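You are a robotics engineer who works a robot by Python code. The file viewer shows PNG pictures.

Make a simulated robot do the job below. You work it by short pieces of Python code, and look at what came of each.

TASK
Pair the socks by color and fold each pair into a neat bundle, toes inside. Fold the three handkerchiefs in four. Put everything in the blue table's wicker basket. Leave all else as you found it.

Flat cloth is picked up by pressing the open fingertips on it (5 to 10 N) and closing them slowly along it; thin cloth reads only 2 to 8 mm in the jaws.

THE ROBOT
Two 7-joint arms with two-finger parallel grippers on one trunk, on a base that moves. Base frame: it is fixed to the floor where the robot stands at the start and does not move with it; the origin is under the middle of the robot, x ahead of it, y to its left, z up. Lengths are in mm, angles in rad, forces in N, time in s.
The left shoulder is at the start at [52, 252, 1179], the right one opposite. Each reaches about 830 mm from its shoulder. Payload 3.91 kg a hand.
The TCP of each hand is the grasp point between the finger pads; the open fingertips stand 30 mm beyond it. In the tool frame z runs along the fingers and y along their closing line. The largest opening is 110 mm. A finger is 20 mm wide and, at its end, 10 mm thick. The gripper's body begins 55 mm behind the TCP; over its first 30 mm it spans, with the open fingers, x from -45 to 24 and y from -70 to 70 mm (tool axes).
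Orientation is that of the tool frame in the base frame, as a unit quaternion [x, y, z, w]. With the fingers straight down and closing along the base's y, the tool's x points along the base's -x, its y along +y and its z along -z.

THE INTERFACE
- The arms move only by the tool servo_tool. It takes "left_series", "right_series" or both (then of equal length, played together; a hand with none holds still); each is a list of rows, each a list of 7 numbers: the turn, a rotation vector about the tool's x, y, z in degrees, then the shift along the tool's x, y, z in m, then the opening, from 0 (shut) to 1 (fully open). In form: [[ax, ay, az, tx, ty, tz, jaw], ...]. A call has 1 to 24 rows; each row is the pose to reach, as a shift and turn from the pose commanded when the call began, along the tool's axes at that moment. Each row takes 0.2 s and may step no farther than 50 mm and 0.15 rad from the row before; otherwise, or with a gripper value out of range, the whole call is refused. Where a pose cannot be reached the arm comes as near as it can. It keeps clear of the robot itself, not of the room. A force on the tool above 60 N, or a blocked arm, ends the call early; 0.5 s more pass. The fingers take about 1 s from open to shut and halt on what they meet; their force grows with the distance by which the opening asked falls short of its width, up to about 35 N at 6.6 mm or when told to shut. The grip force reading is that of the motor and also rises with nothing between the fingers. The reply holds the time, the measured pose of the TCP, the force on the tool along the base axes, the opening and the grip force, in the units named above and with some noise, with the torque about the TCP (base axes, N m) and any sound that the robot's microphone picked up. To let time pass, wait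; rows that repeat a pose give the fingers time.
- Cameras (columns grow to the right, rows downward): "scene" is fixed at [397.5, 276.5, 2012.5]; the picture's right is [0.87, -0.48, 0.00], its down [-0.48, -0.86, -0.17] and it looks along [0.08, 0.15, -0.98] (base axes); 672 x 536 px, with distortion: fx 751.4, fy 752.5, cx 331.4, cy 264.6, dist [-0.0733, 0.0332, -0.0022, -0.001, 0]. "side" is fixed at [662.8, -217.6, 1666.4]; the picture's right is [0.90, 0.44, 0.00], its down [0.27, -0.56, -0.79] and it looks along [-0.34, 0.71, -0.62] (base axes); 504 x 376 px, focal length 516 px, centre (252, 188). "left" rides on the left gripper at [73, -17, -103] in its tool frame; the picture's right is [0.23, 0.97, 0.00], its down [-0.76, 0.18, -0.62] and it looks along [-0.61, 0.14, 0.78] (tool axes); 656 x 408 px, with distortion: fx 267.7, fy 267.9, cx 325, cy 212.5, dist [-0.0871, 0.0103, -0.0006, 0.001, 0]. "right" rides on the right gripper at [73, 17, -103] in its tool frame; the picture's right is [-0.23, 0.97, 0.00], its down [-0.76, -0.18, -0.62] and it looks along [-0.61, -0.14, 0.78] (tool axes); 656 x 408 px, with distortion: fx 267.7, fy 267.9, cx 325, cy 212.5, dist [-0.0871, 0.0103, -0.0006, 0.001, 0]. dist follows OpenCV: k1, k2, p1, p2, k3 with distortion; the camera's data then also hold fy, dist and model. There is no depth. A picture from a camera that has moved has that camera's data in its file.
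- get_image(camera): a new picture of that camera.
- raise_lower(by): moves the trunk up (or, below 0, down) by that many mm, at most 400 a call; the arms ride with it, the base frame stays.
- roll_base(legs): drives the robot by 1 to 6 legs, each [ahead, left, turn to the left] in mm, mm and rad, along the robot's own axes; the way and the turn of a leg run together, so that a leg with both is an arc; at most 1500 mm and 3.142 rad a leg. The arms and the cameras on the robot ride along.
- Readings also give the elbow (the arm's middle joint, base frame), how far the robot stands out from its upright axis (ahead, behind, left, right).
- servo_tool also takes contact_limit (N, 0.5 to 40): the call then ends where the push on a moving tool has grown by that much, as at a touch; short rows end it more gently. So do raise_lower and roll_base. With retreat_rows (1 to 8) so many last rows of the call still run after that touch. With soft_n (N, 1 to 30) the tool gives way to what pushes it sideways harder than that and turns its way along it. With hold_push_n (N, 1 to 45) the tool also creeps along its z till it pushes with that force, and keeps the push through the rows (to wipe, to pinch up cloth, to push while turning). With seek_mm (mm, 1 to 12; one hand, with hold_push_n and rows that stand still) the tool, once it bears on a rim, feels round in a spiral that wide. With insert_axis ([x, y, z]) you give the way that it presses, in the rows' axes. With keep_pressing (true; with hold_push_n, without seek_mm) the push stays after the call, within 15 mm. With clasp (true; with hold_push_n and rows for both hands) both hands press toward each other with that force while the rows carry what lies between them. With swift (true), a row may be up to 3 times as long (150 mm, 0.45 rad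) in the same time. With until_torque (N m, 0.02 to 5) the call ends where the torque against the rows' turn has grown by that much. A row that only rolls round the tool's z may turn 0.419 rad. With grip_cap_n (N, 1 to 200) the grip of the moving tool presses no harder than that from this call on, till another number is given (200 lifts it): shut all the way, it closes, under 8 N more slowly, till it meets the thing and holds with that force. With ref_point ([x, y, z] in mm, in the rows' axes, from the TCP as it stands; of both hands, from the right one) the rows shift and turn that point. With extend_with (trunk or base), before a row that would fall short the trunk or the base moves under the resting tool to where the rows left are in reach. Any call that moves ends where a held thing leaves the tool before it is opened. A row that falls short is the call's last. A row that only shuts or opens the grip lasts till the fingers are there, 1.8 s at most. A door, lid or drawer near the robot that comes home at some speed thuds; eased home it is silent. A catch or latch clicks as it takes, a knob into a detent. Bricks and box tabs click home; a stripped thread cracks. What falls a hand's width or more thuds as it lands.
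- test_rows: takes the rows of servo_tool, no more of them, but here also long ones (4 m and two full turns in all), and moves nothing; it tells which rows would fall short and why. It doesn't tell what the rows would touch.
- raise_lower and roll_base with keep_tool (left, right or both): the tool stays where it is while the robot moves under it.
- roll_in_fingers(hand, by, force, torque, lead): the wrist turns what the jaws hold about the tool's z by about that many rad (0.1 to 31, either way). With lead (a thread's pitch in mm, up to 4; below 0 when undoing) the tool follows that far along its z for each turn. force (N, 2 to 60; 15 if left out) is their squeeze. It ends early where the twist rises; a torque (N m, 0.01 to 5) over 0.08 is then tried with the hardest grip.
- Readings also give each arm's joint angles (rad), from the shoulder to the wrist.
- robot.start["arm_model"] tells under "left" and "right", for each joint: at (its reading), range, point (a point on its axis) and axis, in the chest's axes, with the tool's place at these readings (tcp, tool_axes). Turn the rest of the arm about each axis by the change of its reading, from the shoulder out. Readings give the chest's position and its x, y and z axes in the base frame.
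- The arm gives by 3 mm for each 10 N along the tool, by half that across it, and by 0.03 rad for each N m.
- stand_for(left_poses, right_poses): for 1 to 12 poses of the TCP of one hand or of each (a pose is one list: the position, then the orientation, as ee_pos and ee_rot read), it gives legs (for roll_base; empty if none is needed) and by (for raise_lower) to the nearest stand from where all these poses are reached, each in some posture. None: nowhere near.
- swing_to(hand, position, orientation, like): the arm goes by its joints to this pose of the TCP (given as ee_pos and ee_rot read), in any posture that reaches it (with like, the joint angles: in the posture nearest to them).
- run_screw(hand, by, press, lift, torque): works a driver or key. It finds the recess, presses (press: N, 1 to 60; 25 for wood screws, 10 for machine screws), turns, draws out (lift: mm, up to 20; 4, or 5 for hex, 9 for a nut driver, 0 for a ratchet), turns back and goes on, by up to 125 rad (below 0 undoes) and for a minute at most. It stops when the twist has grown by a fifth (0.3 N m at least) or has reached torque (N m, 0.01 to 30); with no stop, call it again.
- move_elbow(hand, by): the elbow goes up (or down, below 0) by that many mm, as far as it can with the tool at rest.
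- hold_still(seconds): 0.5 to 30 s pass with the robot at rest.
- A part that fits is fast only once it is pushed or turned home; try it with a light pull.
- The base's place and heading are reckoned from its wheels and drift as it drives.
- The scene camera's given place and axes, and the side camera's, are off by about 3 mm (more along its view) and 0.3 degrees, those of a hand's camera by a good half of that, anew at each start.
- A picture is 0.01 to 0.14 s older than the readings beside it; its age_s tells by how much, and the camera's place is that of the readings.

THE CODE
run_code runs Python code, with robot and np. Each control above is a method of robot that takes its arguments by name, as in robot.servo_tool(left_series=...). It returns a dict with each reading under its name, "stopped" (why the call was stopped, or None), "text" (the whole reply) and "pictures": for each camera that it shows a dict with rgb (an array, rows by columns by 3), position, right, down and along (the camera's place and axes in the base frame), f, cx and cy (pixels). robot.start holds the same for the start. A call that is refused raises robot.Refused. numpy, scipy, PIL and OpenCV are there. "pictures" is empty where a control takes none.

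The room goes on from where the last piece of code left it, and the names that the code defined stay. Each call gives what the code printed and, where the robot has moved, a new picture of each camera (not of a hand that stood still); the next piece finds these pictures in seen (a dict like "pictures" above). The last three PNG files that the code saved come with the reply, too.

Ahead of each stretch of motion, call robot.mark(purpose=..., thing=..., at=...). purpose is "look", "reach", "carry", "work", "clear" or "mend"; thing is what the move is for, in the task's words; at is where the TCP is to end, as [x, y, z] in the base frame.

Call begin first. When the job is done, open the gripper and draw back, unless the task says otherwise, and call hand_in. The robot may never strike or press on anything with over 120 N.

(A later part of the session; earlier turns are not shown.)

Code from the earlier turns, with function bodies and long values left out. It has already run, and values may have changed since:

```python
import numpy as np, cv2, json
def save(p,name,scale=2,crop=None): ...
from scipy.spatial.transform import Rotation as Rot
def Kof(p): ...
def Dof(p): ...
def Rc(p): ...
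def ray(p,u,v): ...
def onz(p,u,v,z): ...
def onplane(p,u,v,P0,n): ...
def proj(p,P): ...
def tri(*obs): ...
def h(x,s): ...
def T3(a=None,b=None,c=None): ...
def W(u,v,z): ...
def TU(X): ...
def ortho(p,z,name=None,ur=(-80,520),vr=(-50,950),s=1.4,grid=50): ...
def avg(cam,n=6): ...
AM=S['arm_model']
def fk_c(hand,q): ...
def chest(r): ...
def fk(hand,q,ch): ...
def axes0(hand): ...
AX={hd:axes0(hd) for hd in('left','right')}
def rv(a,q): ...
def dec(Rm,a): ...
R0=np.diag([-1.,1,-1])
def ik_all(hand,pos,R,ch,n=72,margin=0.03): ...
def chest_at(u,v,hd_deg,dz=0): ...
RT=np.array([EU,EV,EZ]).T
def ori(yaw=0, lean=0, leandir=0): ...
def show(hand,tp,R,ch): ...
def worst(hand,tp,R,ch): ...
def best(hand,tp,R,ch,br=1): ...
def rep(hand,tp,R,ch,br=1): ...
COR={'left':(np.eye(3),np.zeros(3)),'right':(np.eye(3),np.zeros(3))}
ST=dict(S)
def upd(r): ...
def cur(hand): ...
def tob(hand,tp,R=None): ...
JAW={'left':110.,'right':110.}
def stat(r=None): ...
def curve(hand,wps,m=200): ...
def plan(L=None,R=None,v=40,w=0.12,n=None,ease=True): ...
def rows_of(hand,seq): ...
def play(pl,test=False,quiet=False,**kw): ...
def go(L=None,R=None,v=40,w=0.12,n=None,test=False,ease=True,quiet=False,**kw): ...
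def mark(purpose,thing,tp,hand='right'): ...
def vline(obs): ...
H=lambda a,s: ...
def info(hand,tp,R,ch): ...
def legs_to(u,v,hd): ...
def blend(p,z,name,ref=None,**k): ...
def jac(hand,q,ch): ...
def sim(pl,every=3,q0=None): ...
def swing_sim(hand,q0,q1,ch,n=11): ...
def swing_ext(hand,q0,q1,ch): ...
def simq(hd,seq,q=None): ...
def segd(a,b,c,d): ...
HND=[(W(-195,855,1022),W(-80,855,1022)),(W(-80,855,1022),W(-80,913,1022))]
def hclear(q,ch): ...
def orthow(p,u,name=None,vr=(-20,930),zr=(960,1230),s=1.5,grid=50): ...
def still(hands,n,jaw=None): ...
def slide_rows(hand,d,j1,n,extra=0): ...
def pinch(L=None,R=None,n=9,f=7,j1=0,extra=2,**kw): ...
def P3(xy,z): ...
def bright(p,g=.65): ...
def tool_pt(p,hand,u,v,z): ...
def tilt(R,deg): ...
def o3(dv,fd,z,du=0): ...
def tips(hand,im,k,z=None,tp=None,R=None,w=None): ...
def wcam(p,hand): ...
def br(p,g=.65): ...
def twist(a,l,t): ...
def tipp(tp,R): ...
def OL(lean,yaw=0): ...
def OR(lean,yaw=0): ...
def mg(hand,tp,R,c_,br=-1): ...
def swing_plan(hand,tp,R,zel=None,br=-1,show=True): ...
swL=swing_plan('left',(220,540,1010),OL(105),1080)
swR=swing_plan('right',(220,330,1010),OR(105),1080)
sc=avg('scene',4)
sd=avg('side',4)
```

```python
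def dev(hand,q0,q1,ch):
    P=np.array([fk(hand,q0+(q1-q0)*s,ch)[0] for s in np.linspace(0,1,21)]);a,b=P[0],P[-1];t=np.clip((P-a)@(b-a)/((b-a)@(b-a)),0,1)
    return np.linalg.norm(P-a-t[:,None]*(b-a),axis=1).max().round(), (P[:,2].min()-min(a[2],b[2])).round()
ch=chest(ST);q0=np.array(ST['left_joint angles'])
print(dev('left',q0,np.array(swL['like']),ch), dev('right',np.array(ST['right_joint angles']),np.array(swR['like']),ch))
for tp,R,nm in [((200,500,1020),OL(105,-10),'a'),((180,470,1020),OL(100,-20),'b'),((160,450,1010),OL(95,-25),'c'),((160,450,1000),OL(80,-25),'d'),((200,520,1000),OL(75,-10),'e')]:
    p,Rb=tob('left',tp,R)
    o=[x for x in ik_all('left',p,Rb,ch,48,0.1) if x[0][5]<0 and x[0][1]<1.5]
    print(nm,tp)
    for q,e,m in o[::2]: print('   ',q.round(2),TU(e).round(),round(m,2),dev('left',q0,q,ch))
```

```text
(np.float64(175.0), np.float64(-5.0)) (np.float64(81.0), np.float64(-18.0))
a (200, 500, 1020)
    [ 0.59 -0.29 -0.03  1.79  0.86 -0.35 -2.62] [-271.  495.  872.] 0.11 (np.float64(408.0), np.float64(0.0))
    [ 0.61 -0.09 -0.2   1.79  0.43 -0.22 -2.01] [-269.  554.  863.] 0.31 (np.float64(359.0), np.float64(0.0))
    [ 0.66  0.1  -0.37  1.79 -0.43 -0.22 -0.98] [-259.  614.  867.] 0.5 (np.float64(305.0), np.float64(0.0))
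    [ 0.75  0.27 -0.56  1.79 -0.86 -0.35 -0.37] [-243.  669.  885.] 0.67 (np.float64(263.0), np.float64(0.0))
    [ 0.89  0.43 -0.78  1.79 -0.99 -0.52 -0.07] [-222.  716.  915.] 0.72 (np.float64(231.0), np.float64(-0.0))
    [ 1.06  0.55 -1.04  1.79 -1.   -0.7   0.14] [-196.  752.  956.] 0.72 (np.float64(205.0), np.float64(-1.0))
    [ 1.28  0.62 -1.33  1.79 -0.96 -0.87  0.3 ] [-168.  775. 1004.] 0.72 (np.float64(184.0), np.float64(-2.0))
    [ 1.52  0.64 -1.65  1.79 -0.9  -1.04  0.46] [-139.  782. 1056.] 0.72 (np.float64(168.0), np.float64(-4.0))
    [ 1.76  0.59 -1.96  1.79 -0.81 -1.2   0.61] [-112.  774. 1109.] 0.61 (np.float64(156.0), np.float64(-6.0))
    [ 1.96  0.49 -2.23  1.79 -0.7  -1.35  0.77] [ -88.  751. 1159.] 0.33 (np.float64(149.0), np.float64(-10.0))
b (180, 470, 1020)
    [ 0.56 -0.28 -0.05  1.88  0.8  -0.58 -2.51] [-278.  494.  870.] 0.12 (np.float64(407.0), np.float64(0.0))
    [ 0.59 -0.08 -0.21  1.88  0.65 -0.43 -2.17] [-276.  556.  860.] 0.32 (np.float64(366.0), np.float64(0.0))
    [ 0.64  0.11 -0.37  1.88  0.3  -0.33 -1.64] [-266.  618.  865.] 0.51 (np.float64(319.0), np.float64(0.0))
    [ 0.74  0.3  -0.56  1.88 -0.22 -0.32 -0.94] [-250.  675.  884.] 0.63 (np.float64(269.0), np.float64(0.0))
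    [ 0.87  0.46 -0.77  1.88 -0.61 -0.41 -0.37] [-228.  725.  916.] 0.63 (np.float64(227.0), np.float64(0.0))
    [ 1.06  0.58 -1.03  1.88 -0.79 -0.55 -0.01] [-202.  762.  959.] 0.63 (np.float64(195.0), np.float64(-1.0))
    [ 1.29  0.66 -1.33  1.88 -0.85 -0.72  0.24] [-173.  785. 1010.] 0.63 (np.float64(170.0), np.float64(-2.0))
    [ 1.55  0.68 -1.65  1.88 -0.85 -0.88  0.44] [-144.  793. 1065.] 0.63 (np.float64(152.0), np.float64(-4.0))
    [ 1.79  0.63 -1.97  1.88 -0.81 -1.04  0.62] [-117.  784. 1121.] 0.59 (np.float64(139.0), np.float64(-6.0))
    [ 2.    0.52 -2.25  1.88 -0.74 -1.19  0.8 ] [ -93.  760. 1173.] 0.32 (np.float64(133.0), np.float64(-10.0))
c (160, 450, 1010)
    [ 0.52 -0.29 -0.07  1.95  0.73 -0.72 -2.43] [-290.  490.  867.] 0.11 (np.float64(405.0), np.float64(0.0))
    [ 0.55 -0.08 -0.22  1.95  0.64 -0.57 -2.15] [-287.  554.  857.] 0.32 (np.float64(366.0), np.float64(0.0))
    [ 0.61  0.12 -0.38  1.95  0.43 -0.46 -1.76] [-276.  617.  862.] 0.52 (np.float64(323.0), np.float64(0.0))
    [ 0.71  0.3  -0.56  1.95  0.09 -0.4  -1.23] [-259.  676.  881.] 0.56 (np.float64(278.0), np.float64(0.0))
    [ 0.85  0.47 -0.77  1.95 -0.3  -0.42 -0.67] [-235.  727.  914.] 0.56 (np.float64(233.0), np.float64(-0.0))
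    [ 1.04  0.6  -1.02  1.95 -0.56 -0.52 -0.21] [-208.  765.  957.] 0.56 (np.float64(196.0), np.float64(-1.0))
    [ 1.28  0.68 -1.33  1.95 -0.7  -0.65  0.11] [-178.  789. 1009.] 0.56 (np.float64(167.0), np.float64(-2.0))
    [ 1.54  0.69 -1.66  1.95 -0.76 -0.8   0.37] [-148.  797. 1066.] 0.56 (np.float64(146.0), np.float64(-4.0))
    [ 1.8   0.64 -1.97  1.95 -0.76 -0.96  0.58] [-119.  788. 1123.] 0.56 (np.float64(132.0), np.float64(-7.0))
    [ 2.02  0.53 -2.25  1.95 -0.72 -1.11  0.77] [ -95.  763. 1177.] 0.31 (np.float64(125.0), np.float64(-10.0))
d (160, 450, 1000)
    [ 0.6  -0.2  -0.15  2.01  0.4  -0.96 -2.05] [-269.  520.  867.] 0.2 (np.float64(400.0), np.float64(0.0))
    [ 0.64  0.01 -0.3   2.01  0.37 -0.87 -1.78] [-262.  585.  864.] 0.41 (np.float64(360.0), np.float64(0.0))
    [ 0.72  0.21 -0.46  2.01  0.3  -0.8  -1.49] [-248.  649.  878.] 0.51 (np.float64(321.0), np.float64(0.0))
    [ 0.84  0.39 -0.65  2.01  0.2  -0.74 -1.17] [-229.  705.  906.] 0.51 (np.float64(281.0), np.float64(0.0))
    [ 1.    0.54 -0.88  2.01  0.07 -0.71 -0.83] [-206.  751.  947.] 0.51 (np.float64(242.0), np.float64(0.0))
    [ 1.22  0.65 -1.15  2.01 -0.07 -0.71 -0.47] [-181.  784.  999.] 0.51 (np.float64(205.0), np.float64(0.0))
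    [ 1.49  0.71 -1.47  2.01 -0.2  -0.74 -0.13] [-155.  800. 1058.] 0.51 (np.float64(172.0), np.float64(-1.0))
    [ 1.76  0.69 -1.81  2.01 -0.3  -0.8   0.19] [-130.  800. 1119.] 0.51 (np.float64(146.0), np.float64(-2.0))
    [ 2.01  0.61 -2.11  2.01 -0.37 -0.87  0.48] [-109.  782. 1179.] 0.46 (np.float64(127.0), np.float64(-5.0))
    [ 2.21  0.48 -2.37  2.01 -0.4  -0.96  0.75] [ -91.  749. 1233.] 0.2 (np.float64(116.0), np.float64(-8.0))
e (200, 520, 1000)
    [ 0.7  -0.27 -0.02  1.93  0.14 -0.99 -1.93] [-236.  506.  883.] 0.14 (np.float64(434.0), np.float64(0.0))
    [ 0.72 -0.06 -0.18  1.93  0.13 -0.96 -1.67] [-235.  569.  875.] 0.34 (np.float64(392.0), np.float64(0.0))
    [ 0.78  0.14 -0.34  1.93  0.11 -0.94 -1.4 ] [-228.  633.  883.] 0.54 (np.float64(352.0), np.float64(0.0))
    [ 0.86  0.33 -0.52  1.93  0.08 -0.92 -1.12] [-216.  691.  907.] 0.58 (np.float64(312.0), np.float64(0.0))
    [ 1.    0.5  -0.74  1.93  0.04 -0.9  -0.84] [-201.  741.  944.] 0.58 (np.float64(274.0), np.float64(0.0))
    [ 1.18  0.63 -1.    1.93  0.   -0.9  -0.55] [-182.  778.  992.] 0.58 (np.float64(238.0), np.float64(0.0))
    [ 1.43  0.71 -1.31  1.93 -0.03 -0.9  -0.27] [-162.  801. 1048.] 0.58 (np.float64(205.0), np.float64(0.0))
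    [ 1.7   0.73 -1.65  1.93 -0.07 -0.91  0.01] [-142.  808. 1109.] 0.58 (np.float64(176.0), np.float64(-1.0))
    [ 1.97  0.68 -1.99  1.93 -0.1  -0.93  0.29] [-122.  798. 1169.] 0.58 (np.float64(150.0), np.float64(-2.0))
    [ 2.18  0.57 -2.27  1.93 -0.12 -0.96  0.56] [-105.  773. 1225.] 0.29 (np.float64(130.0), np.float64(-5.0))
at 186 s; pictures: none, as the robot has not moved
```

```python
print(HND)
ch=chest(ST);q0=np.array(ST['left_joint angles'])
for tp,R,nm in [((220,540,1010),OL(105),'0'),((230,480,1020),OL(105,-10),'a'),((220,440,1020),OL(100,-20),'b'),((200,420,1020),OL(100,-25),'c'),((240,500,1010),OL(105,-5),'d')]:
    p,Rb=tob('left',tp,R)
    o=[x for x in ik_all('left',p,Rb,ch,48,0.1) if x[0][5]<0 and x[0][1]<1.5]
    print(nm,tp,'min hclear',round(min(hclear(q0+(q-q0)*s,ch) for q,e,m in o for s in (.5,.75,1))),'devs',[(int(TU(e)[2]),int(dev('left',q0,q,ch)[0])) for q,e,m in o[8::2]])
# row-wise path test
q1=np.array(swL['like']);seq=[]
for s in np.linspace(0,1,25)[1:]:
    pp,Rr,pts=fk('left',q0+(q1-q0)*s,ch);seq.append((TU(pp),Rr,40))
print(robot.test_rows(left_series=rows_of('left',seq))['text'])
```

```text
[(array([ -32.32559653,  943.95572045, 1022.        ]), array([  80.85689839,  964.32046559, 1022.        ])), (array([  80.85689839,  964.32046559, 1022.        ]), array([  70.58598345, 1021.40381085, 1022.        ]))]
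0 (220, 540, 1010) min hclear 79 devs [(918, 242), (958, 218), (1004, 197), (1054, 181), (1105, 169), (1153, 161)]
a (230, 480, 1020) min hclear 101 devs [(936, 227), (978, 203), (1025, 184), (1076, 170), (1126, 160), (1172, 155)]
b (220, 440, 1020) min hclear 101 devs [(938, 222), (981, 194), (1030, 172), (1082, 156), (1134, 146), (1182, 141)]
c (200, 420, 1020) min hclear 99 devs [(933, 217), (976, 187), (1027, 165), (1080, 149), (1133, 140), (1182, 136)]
d (240, 500, 1010) min hclear 105 devs [(936, 233), (977, 210), (1023, 191), (1072, 177), (1120, 166), (1164, 161)]
left hand would fall short: row 18, 19, 20, 21, 22, 23, 24 (row 18: joint 5 at its end (1 is at the shoulder); short by 4.0 mm and 0.942 rad; another posture of the arm reaches the last pose; with extend_with the robot looks for a place from which the rows are in reach)
at 186 s; pictures: scene, side
```

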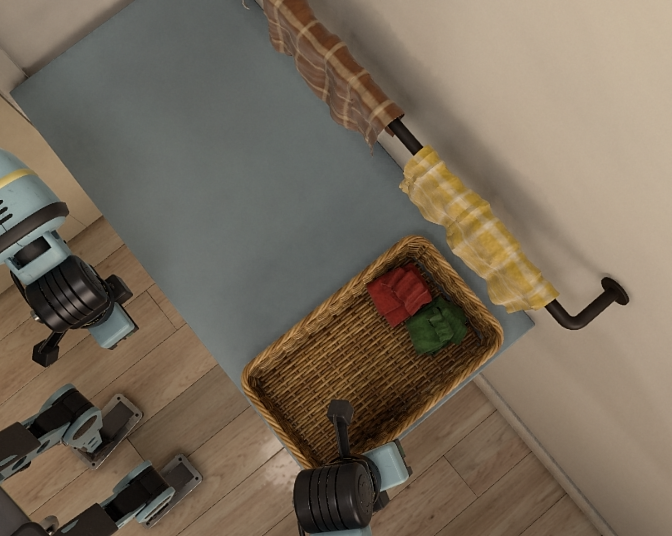

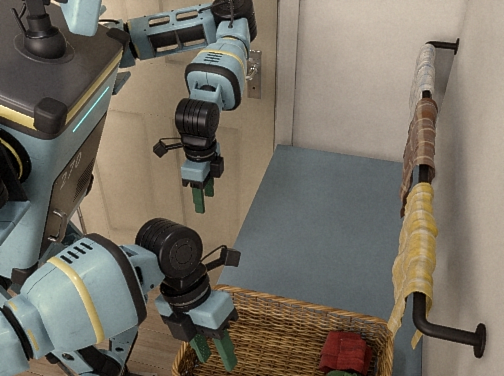

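```python
done=False
for tp,R in [((240,500,1010),OL(105,-5)),((230,480,1020),OL(105,-10)),((220,440,1020),OL(100,-20))]:
    sw=swing_plan('left',tp,R,zel=1120,show=False)
    mark('reach','brown handkerchief',tp,'left')
    try:
        r=upd(robot.swing_to(**sw)); stat(r); done=True; break
    except robot.Refused as e: print(tp,'refused',e)
```

```text
(240, 500, 1010) refused it found no way there; nothing moved
(230, 480, 1020) refused it found no way there; nothing moved
(220, 440, 1020) refused it found no way there; nothing moved
at 186 s; pictures: scene, side
```

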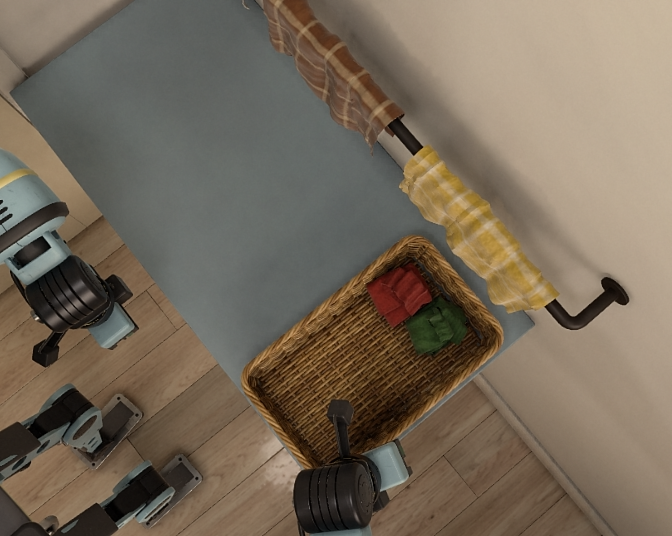

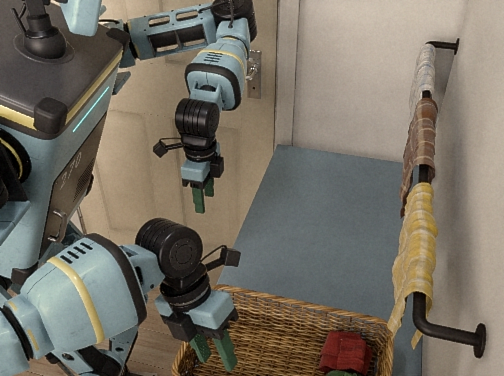

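```python
ch=chest(ST)
def show(hand,q):
    pp,Rr,pts=fk(hand,np.array(q),ch);Z=RT.T@Rr[:,2];X=RT.T@Rr[:,0]
    print(np.round(q,2),'tcp',TU(pp).round(),'z',Z.round(2),'x',X.round(2),'el',TU(pts[3]).round(),'wr',TU(pts[5]).round());return TU(pp),Rr
show('left',ST['left_joint angles'])
for q in ([1.9,.55,-1.9,1.85,-1.2,.6,-.5],[1.95,.55,-1.85,1.75,-1.4,.6,-.3],[2.0,.6,-1.8,1.7,-1.4,.5,-.2],[1.9,.65,-1.75,1.7,-1.4,.5,-.2]):
    V1=show('left',q)
print(np.round(R0,2),np.round(RT,2))
```

```text
[ 2.17  0.37 -1.87  2.16 -1.52  1.28 -1.51] tcp [-60. 413. 960.] z [-0.  0. -1.] x [-1. -0.  0.] el [ -71.  709. 1237.] wr [ -60.  413. 1150.]
[ 1.9   0.55 -1.9   1.85 -1.2   0.6  -0.5 ] tcp [ 24. 373. 909.] z [-0.05 -0.68 -0.73] x [ 0.22 -0.72  0.66] el [ -96.  763. 1152.] wr [  33.  503. 1048.]
[ 1.95  0.55 -1.85  1.75 -1.4   0.6  -0.3 ] tcp [104. 396. 939.] z [ 0.18 -0.63 -0.76] x [ 0.25 -0.71  0.66] el [ -95.  763. 1168.] wr [  69.  516. 1082.]
[ 2.   0.6 -1.8  1.7 -1.4  0.5 -0.2] tcp [159. 417. 998.] z [ 0.36 -0.67 -0.64] x [ 0.32 -0.56  0.76] el [-104.  776. 1184.] wr [  90.  545. 1121.]
[ 1.9   0.65 -1.75  1.7  -1.4   0.5  -0.2 ] tcp [154. 434. 971.] z [ 0.36 -0.69 -0.64] x [ 0.39 -0.51  0.77] el [-115.  789. 1157.] wr [  86.  564. 1092.]
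[[-1.  0.  0.]
 [ 0.  1.  0.]
 [ 0.  0. -1.]] [[ 0.98 -0.18  0.  ]
 [ 0.18  0.98  0.  ]
 [ 0.    0.    1.  ]]
at 186 s; pictures: none, as the robot has not moved
```

```python
V1=show('left',[2.0,.58,-1.82,1.72,-1.42,.7,-.4])
pl=plan(L=[(V1[0],V1[1],40)],v=45,w=.14)
sim(pl,4);play(pl,test=True)
mark('reach','brown handkerchief',(240,500,1010),'left')
r=play(pl)
for tp,R in [((240,520,1010),OL(105,-5)),((230,480,1020),OL(105,-10)),((220,440,1020),OL(100,-20))]:
    sw=swing_plan('left',tp,R,zel=1130,show=False)
    print(dev('left',np.array(ST['left_joint angles']),np.array(sw['like']),chest(ST)))
    try:
        r=upd(robot.swing_to(**sw)); stat(r); done=True; break
    except robot.Refused as e: print(tp,'refused',e)
```

```text
[ 2.    0.58 -1.82  1.72 -1.42  0.7  -0.4 ] tcp [128. 426. 963.] z [ 0.24 -0.56 -0.79] x [ 0.16 -0.78  0.6 ] el [-101.  771. 1184.] wr [  83.  533. 1114.]
left 0 [-53. 414. 960.] err 0.0 el [ -73.  716. 1228.] wr [ -50.  419. 1150.] [ 2.14  0.39 -1.84  2.13 -1.52  1.29 -1.48]
left 4 [  2. 418. 961.] err 0.0 el [ -88.  751. 1186.] wr [  12.  462. 1145.] [ 2.    0.51 -1.72  1.97 -1.48  1.22 -1.25]
left 8 [ 57. 422. 962.] err 0.0 el [-101.  769. 1155.] wr [  54.  503. 1133.] [ 1.88  0.58 -1.61  1.84 -1.47  1.1  -0.94]
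left 12 [112. 425. 963.] err 0.0 el [-108.  775. 1132.] wr [  78.  529. 1118.] [ 1.79  0.6  -1.53  1.74 -1.55  0.95 -0.53]
left 14 [128. 426. 963.] err 0.0 el [-109.  774. 1126.] wr [  83.  533. 1114.] [ 1.77  0.6  -1.51  1.72 -1.6   0.91 -0.38]
15 rows: every row is in reach
t 188.9 stopped None
  left [128.9 426.5 963.6] F [0.0, 0.0, -0.5] w 40.1 g 0.1 el [-102.  772. 1174.] q [ 1.96  0.59 -1.77  1.72 -1.45  0.74 -0.4 ]
  right [  99.9   17.5 1000.1] F [-0.7, -0.2, -0.5] w 41.0 g 0.0 el [-141. -209. 1189.] q [ 2.06  1.24 -1.69  2.15 -1.89  1.45 -0.24]
  # left joints allow a turn about the tool's z of: [2.618, -4.363]
(np.float64(81.0), np.float64(0.0))
(240, 520, 1010) refused it found no way there; nothing moved
(np.float64(83.0), np.float64(0.0))
(230, 480, 1020) refused it found no way there; nothing moved
(np.float64(76.0), np.float64(0.0))
(220, 440, 1020) refused it found no way there; nothing moved
at 189 s; pictures: scene, left, side
```

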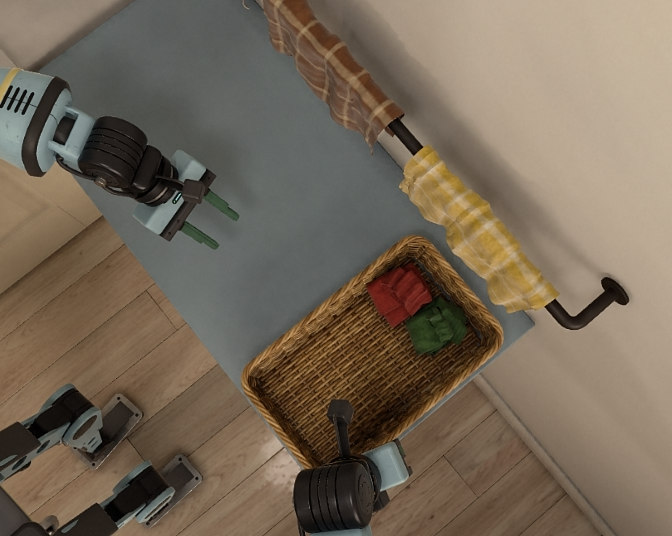

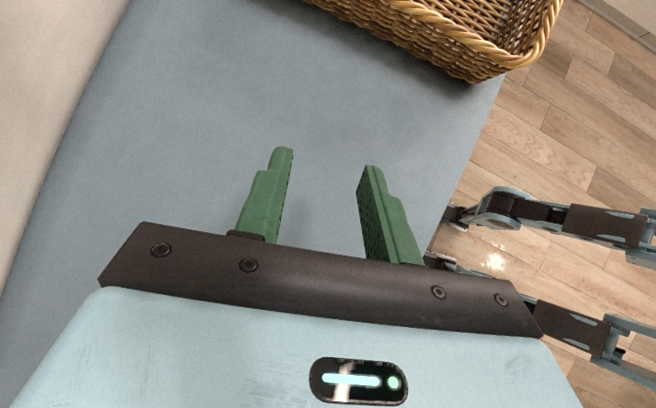

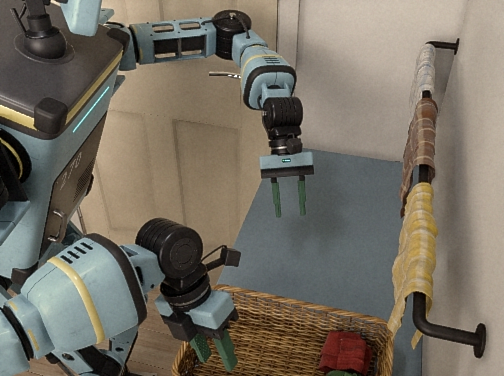

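```python
ch=chest(ST);q0=np.array(ST['left_joint angles'])
cands=[[1.8,.52,-1.85,1.7,-1.1,-.8,.1],[1.85,.53,-1.82,1.7,-1.25,-.5,-.1],[1.92,.55,-1.8,1.7,-1.35,-.3,-.3]]
for q in cands:
    tp,R=show('left',q)
for q in cands:
    pp,Rr,_=fk('left',np.array(q),ch)
    try:
        r=upd(robot.swing_to(hand='left',position=pp.tolist(),orientation=Rot.from_matrix(Rr).as_quat().tolist(),like=q)); stat(r); break
    except robot.Refused as e: print(q,'refused',e)
```

```text
[ 1.8   0.52 -1.85  1.7  -1.1  -0.8   0.1 ] tcp [ 207.  402. 1075.] z [ 0.77 -0.56  0.31] x [0.22 0.69 0.69] el [ -95.  754. 1123.] wr [  60.  509. 1017.]
[ 1.85  0.53 -1.82  1.7  -1.25 -0.5  -0.1 ] tcp [ 193.  370. 1078.] z [ 0.64 -0.75  0.16] x [0.16 0.34 0.93] el [ -94.  757. 1139.] wr [  71.  512. 1048.]
[ 1.92  0.55 -1.8   1.7  -1.35 -0.3  -0.3 ] tcp [ 191.  366. 1093.] z [ 0.58 -0.82  0.04] x [-0.04  0.03  1.  ] el [ -95.  762. 1160.] wr [  81.  521. 1085.]
[1.8, 0.52, -1.85, 1.7, -1.1, -0.8, 0.1] refused it found no way there; nothing moved
[1.85, 0.53, -1.82, 1.7, -1.25, -0.5, -0.1] refused it found no way there; nothing moved
t 191.0 stopped None
  left [ 190.9  365.9 1094. ] F [0.0, 0.0, -0.9] w 40.1 g 0.0 el [ -98.  764. 1147.] q [ 1.87  0.56 -1.72  1.7  -1.34 -0.24 -0.35]
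  right [  99.9   17.5 1000.1] F [-0.5, -0.3, -0.1] w 41.0 g 0.0 el [-141. -209. 1190.] q [ 2.06  1.24 -1.69  2.15 -1.89  1.45 -0.24]
at 191 s; pictures: scene, left, side
```

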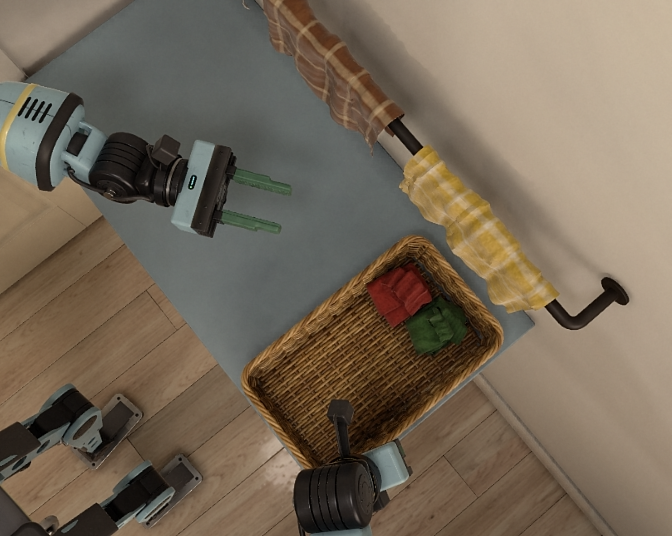

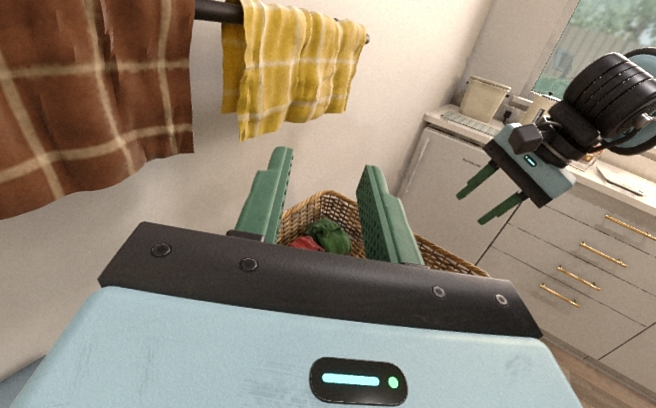

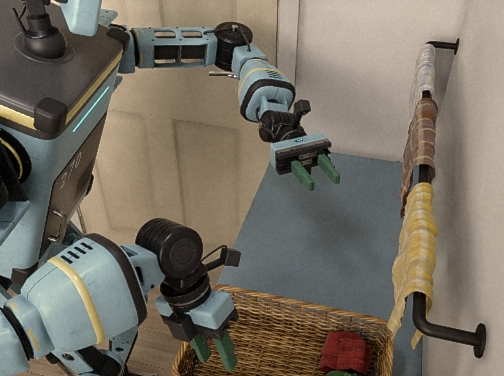

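```python
lA=wcam(avg('left',5),'left');save(lA,'lA.png',2)
pl=plan(L=[((235,545,1010),OL(112),40)],v=45,w=.14)
sim(pl,3);play(pl,test=True)
Q,er=simq('left',pl['left']);print([round(hclear(q,chest(ST))) for q in Q])
```

```text
left 0 [ 193.  374. 1090.] err 0.0 el [-104.  768. 1128.] wr [  80.  526. 1074.] [ 1.79  0.58 -1.66  1.7  -1.4  -0.26 -0.29]
left 3 [ 204.  420. 1069.] err 0.0 el [-127.  774. 1068.] wr [  72.  545. 1013.] [ 1.56  0.61 -1.52  1.66 -1.51 -0.48 -0.02]
left 6 [ 215.  466. 1047.] err 0.0 el [-146.  768. 1026.] wr [ 64. 549. 969.] [ 1.39  0.59 -1.41  1.61 -1.47 -0.68  0.17]
left 9 [ 227.  511. 1026.] err 0.0 el [-161.  757.  994.] wr [ 59. 547. 944.] [ 1.26  0.56 -1.29  1.58 -1.34 -0.83  0.32]
left 12 [ 235.  545. 1010.] err 0.0 el [-170.  748.  976.] wr [ 59. 545. 939.] [ 1.18  0.53 -1.18  1.57 -1.21 -0.9   0.41]
13 rows: every row is in reach
[138, 117, 104, 94, 88, 86, 86, 90, 95, 100, 106, 111, 114]
at 191 s; pictures: scene, side, lA.png
```

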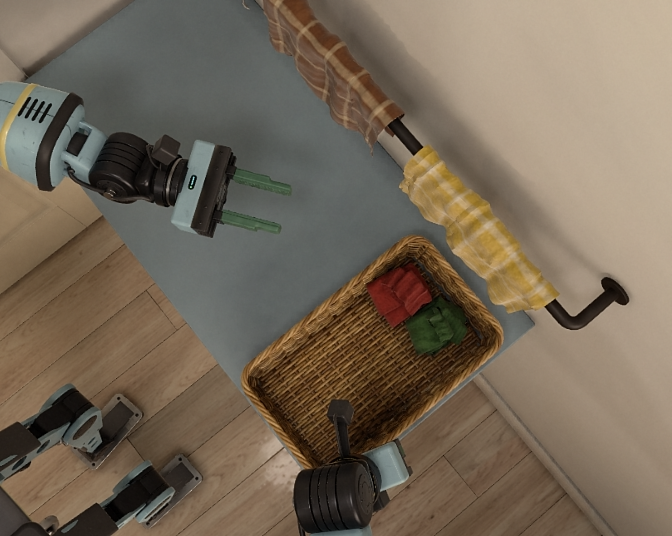

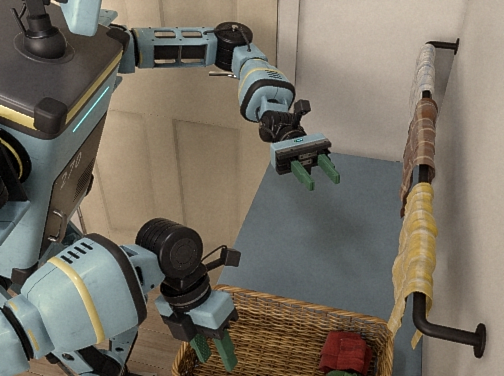

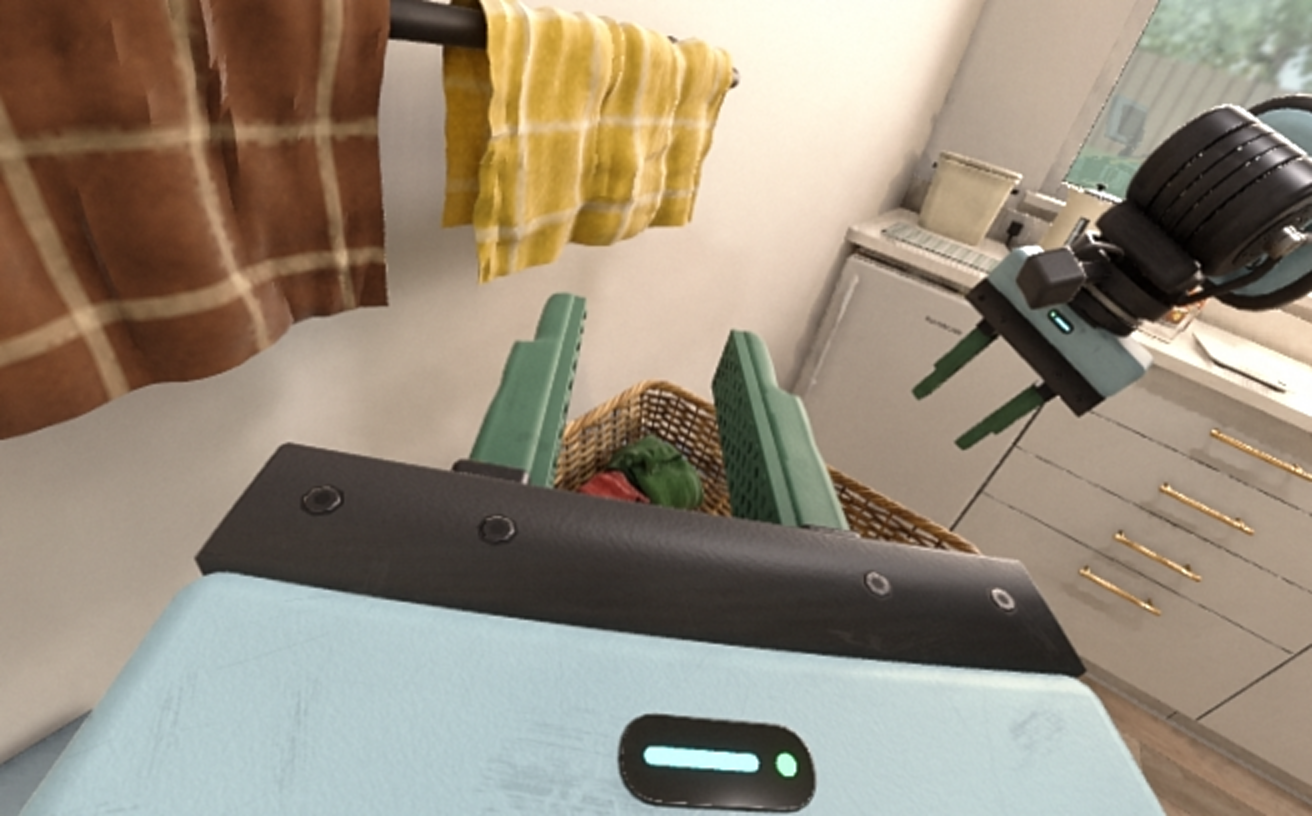

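```python
pl=plan(L=[((275,543,1015),OL(115),40)],v=45,w=.14)
Q,er=simq('left',pl['left']);print([round(hclear(q,chest(ST))) for q in Q])
mark('reach','brown handkerchief',(275,543,1015),'left')
r=play(pl)
mark('reach','brown handkerchief',(250,335,1015),'right')
for tp,R,z in [((250,335,1015),OR(110),1050),((230,330,1010),OR(105),1100),((220,300,1030),OR(100,15),1120)]:
    sw=swing_plan('right',tp,R,zel=z,show=False)
    try:
        r=upd(robot.swing_to(**sw)); stat(r); break
    except robot.Refused as e: print(tp,'refused',e)
```

```text
[137, 118, 108, 101, 98, 98, 100, 105, 112, 119, 127, 133, 136]
t 193.9 stopped None
  left [ 275.1  542.9 1013.3] F [0.1, -0.6, -0.7] w 40.1 g 0.1 el [-133.  729. 1004.] q [ 1.34  0.46 -1.35  1.35 -1.24 -0.96  0.61]
  right [  99.9   17.6 1000.2] F [-0.7, -0.2, 0.0] w 41.0 g 0.0 el [-141. -209. 1190.] q [ 2.06  1.24 -1.69  2.15 -1.89  1.45 -0.24]
  # left joints allow a turn about the tool's z of: [4.014, -2.443]
(250, 335, 1015) refused it found no way there; nothing moved
(230, 330, 1010) refused it found no way there; nothing moved
(220, 300, 1030) refused it found no way there; nothing moved
at 194 s; pictures: scene, left, side
```

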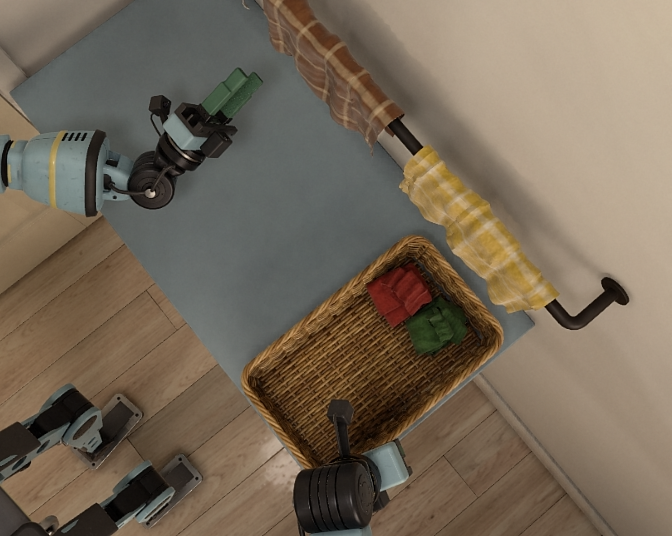

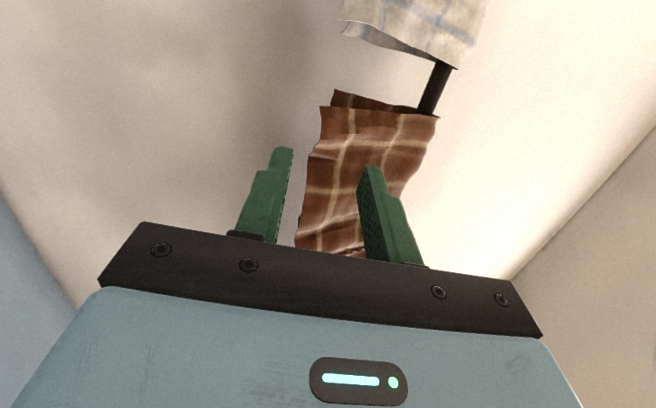

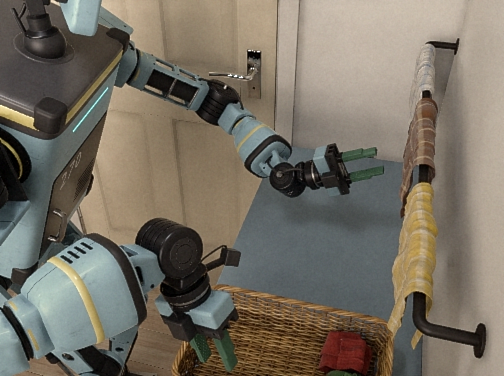

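```python
ch=chest(ST);q0=np.array(ST['right_joint angles'])
cands=[[1.8,.55,-1.75,1.75,-1.1,-.9,.1],[1.85,.65,-1.75,1.8,-1.2,-.6,0],[1.9,.72,-1.72,1.82,-1.3,-.4,-.05],[1.92,.8,-1.7,1.85,-1.35,-.3,-.1]]
for q in cands:
    tp,R=show('right',q);print(dev('right',q0,np.array(q),ch))
for q in cands:
    pp,Rr,_=fk('right',np.array(q),ch)
    try:
        r=upd(robot.swing_to(hand='right',position=pp.tolist(),orientation=Rot.from_matrix(Rr).as_quat().tolist(),like=q)); stat(r); break
    except robot.Refused as e: print(q,'refused',e)
```

```text
[ 1.8   0.55 -1.75  1.75 -1.1  -0.9   0.1 ] tcp [ 210.  370. 1139.] z [0.63 0.63 0.46] x [ 0.3  -0.74  0.6 ] el [-1.000e+00 -3.400e+01  1.127e+03] wr [  91.  251. 1051.]
(np.float64(75.0), np.float64(-9.0))
[ 1.85  0.65 -1.75  1.8  -1.2  -0.6   0.  ] tcp [ 196.  368. 1130.] z [0.51 0.8  0.3 ] x [ 0.28 -0.49  0.82] el [ -12.  -64. 1143.] wr [  98.  215. 1073.]
(np.float64(65.0), np.float64(-9.0))
[ 1.9   0.72 -1.72  1.82 -1.3  -0.4  -0.05] tcp [ 193.  356. 1143.] z [0.45 0.87 0.2 ] x [ 0.19 -0.31  0.93] el [ -21.  -85. 1159.] wr [ 107.  190. 1104.]
(np.float64(60.0), np.float64(-5.0))
[ 1.92  0.8  -1.7   1.85 -1.35 -0.3  -0.1 ] tcp [ 196.  329. 1147.] z [0.45 0.88 0.14] x [ 0.1  -0.21  0.97] el [ -34. -108. 1166.] wr [ 109.  162. 1120.]
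(np.float64(59.0), np.float64(-4.0))
[1.8, 0.55, -1.75, 1.75, -1.1, -0.9, 0.1] refused it found no way there; nothing moved
[1.85, 0.65, -1.75, 1.8, -1.2, -0.6, 0] refused it found no way there; nothing moved
[1.9, 0.72, -1.72, 1.82, -1.3, -0.4, -0.05] refused it found no way there; nothing moved
t 197.0 stopped None
  left [ 275.2  542.8 1013.7] F [0.0, -0.4, -0.9] w 40.1 g 0.0 el [-132.  729. 1003.] q [ 1.34  0.46 -1.34  1.35 -1.24 -0.96  0.61]
  right [ 190.1  326.6 1147.6] F [0.0, 0.3, -0.8] w 41.0 g 0.1 el [ -36. -109. 1153.] q [ 1.86  0.8  -1.62  1.85 -1.32 -0.25 -0.16]
at 197 s; pictures: scene, right, side
```

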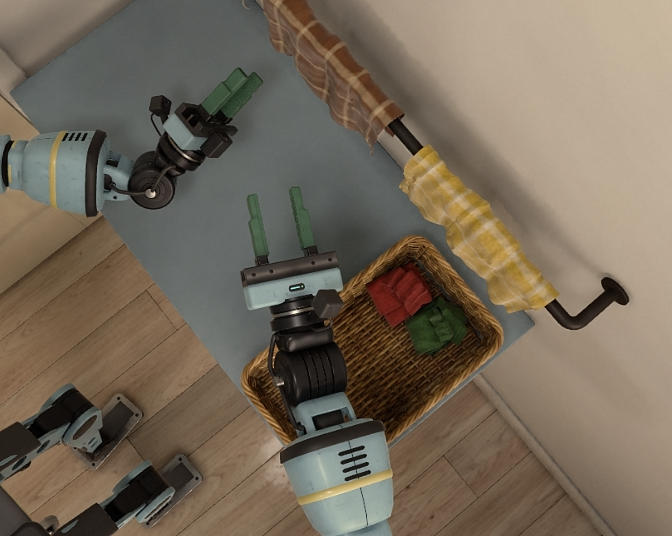

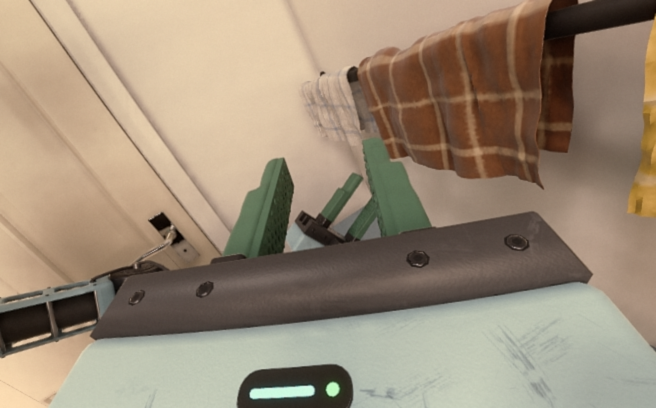

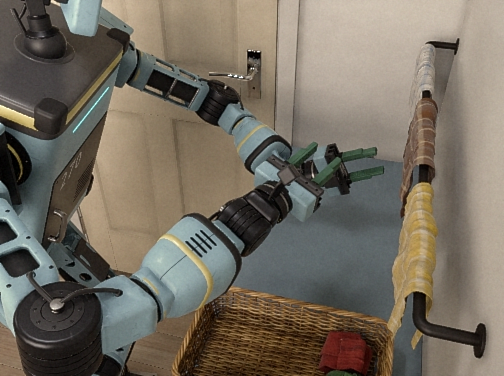

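```python
rA=wcam(avg('right',5),'right');save(rA,'rA.png',2)
pl=plan(R=[((275,345,1015),OR(115),40)],v=45,w=.14)
sim(pl,4);play(pl,test=True)
```

```text
right 0 [ 194.  328. 1141.] err 0.0 el [ -35. -105. 1139.] wr [ 108.  167. 1106.] [ 1.81  0.79 -1.59  1.84 -1.29 -0.31 -0.18]
right 4 [ 226.  334. 1091.] err 0.0 el [ -32.  -51. 1049.] wr [ 101.  224. 1010.] [ 1.49  0.6  -1.44  1.69 -1.26 -0.72 -0.11]
right 8 [ 258.  341. 1042.] err 0.0 el [-45.  33. 983.] wr [101. 303. 951.] [ 1.29  0.32 -1.28  1.43 -1.27 -1.03  0.1 ]
right 11 [ 275.  345. 1015.] err 0.0 el [-55.  87. 965.] wr [108. 347. 935.] [ 1.23  0.15 -1.18  1.25 -1.25 -1.15  0.25]
12 rows: every row is in reach
at 197 s; pictures: scene, side, rA.png
```

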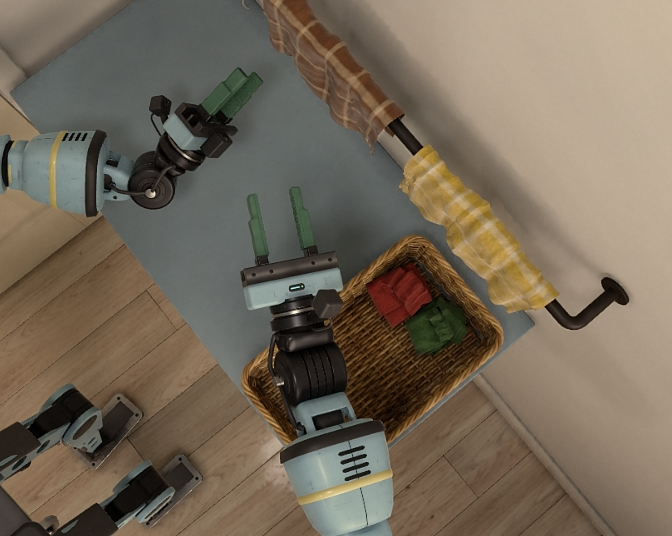

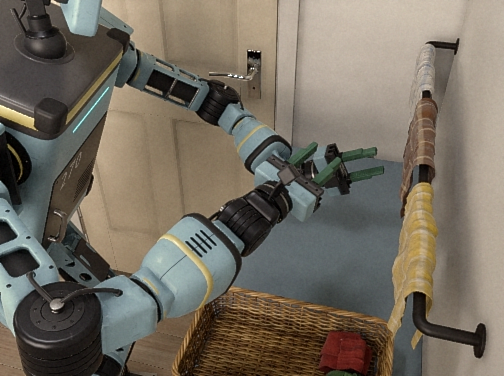

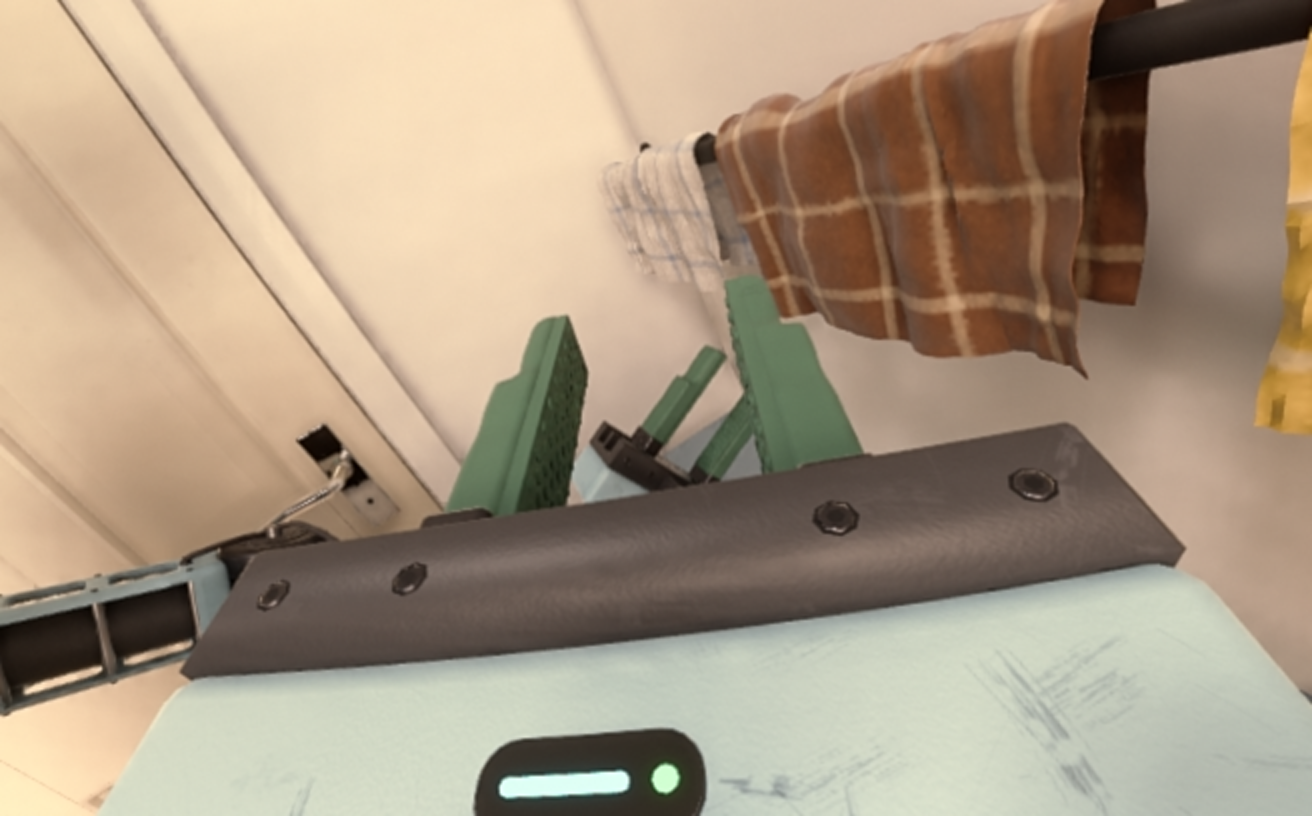

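```python
lB=wcam(avg('left',5),'left');save(br(lB,.8),'lB.png',4,(230,0,500,260))
sc=avg('scene',4);sd=avg('side',4)
X,e=tri((lA,h(386,2),h(305,2)),(rA,h(1087,2),h(377,2)));print('right corner',TU(X).round(1),e,proj(sc,X),proj(sd,X))
X,e=tri((lA,h(350,2),h(308,2)),(rA,h(1052,2),h(360,2)));print('right stripe',TU(X).round(1),e)
X,e=tri((lA,h(262,2),h(350,2)),(rA,h(968,2),h(356,2)));print('2nd stripe',TU(X).round(1),e)
X,e=tri((lA,h(120,2),h(397,2)),(rA,h(893,2),h(338,2)));print('3rd stripe',TU(X).round(1),e)
X,e=tri((lA,h(480,2),h(283,2)),(rA,h(1256,2),h(427,2)));print('yellow left corner',TU(X).round(1),e)
save(br(sc,.8),'sc.png',4,(220,0,460,200))
save(br(rA,.8),'rA.png',4,(290,0,600,220))
```

```text
right corner [ 356.5  333.6 1046.3] [5.4, 5.4] [[374.19309869 155.37731503]] [[401.98386361 218.67597315]]
right stripe [ 358.8  349.9 1048.6] [5.8, 5.8]
2nd stripe [ 354.8  390.2 1043.1] [5.8, 5.8]
3rd stripe [ 353.6  438.9 1043.2] [6.6, 6.6]
yellow left corner [ 357.3  277.1 1043.6] [4.5, 4.5]
at 197 s; pictures: lB.png, sc.png, rA.png
```

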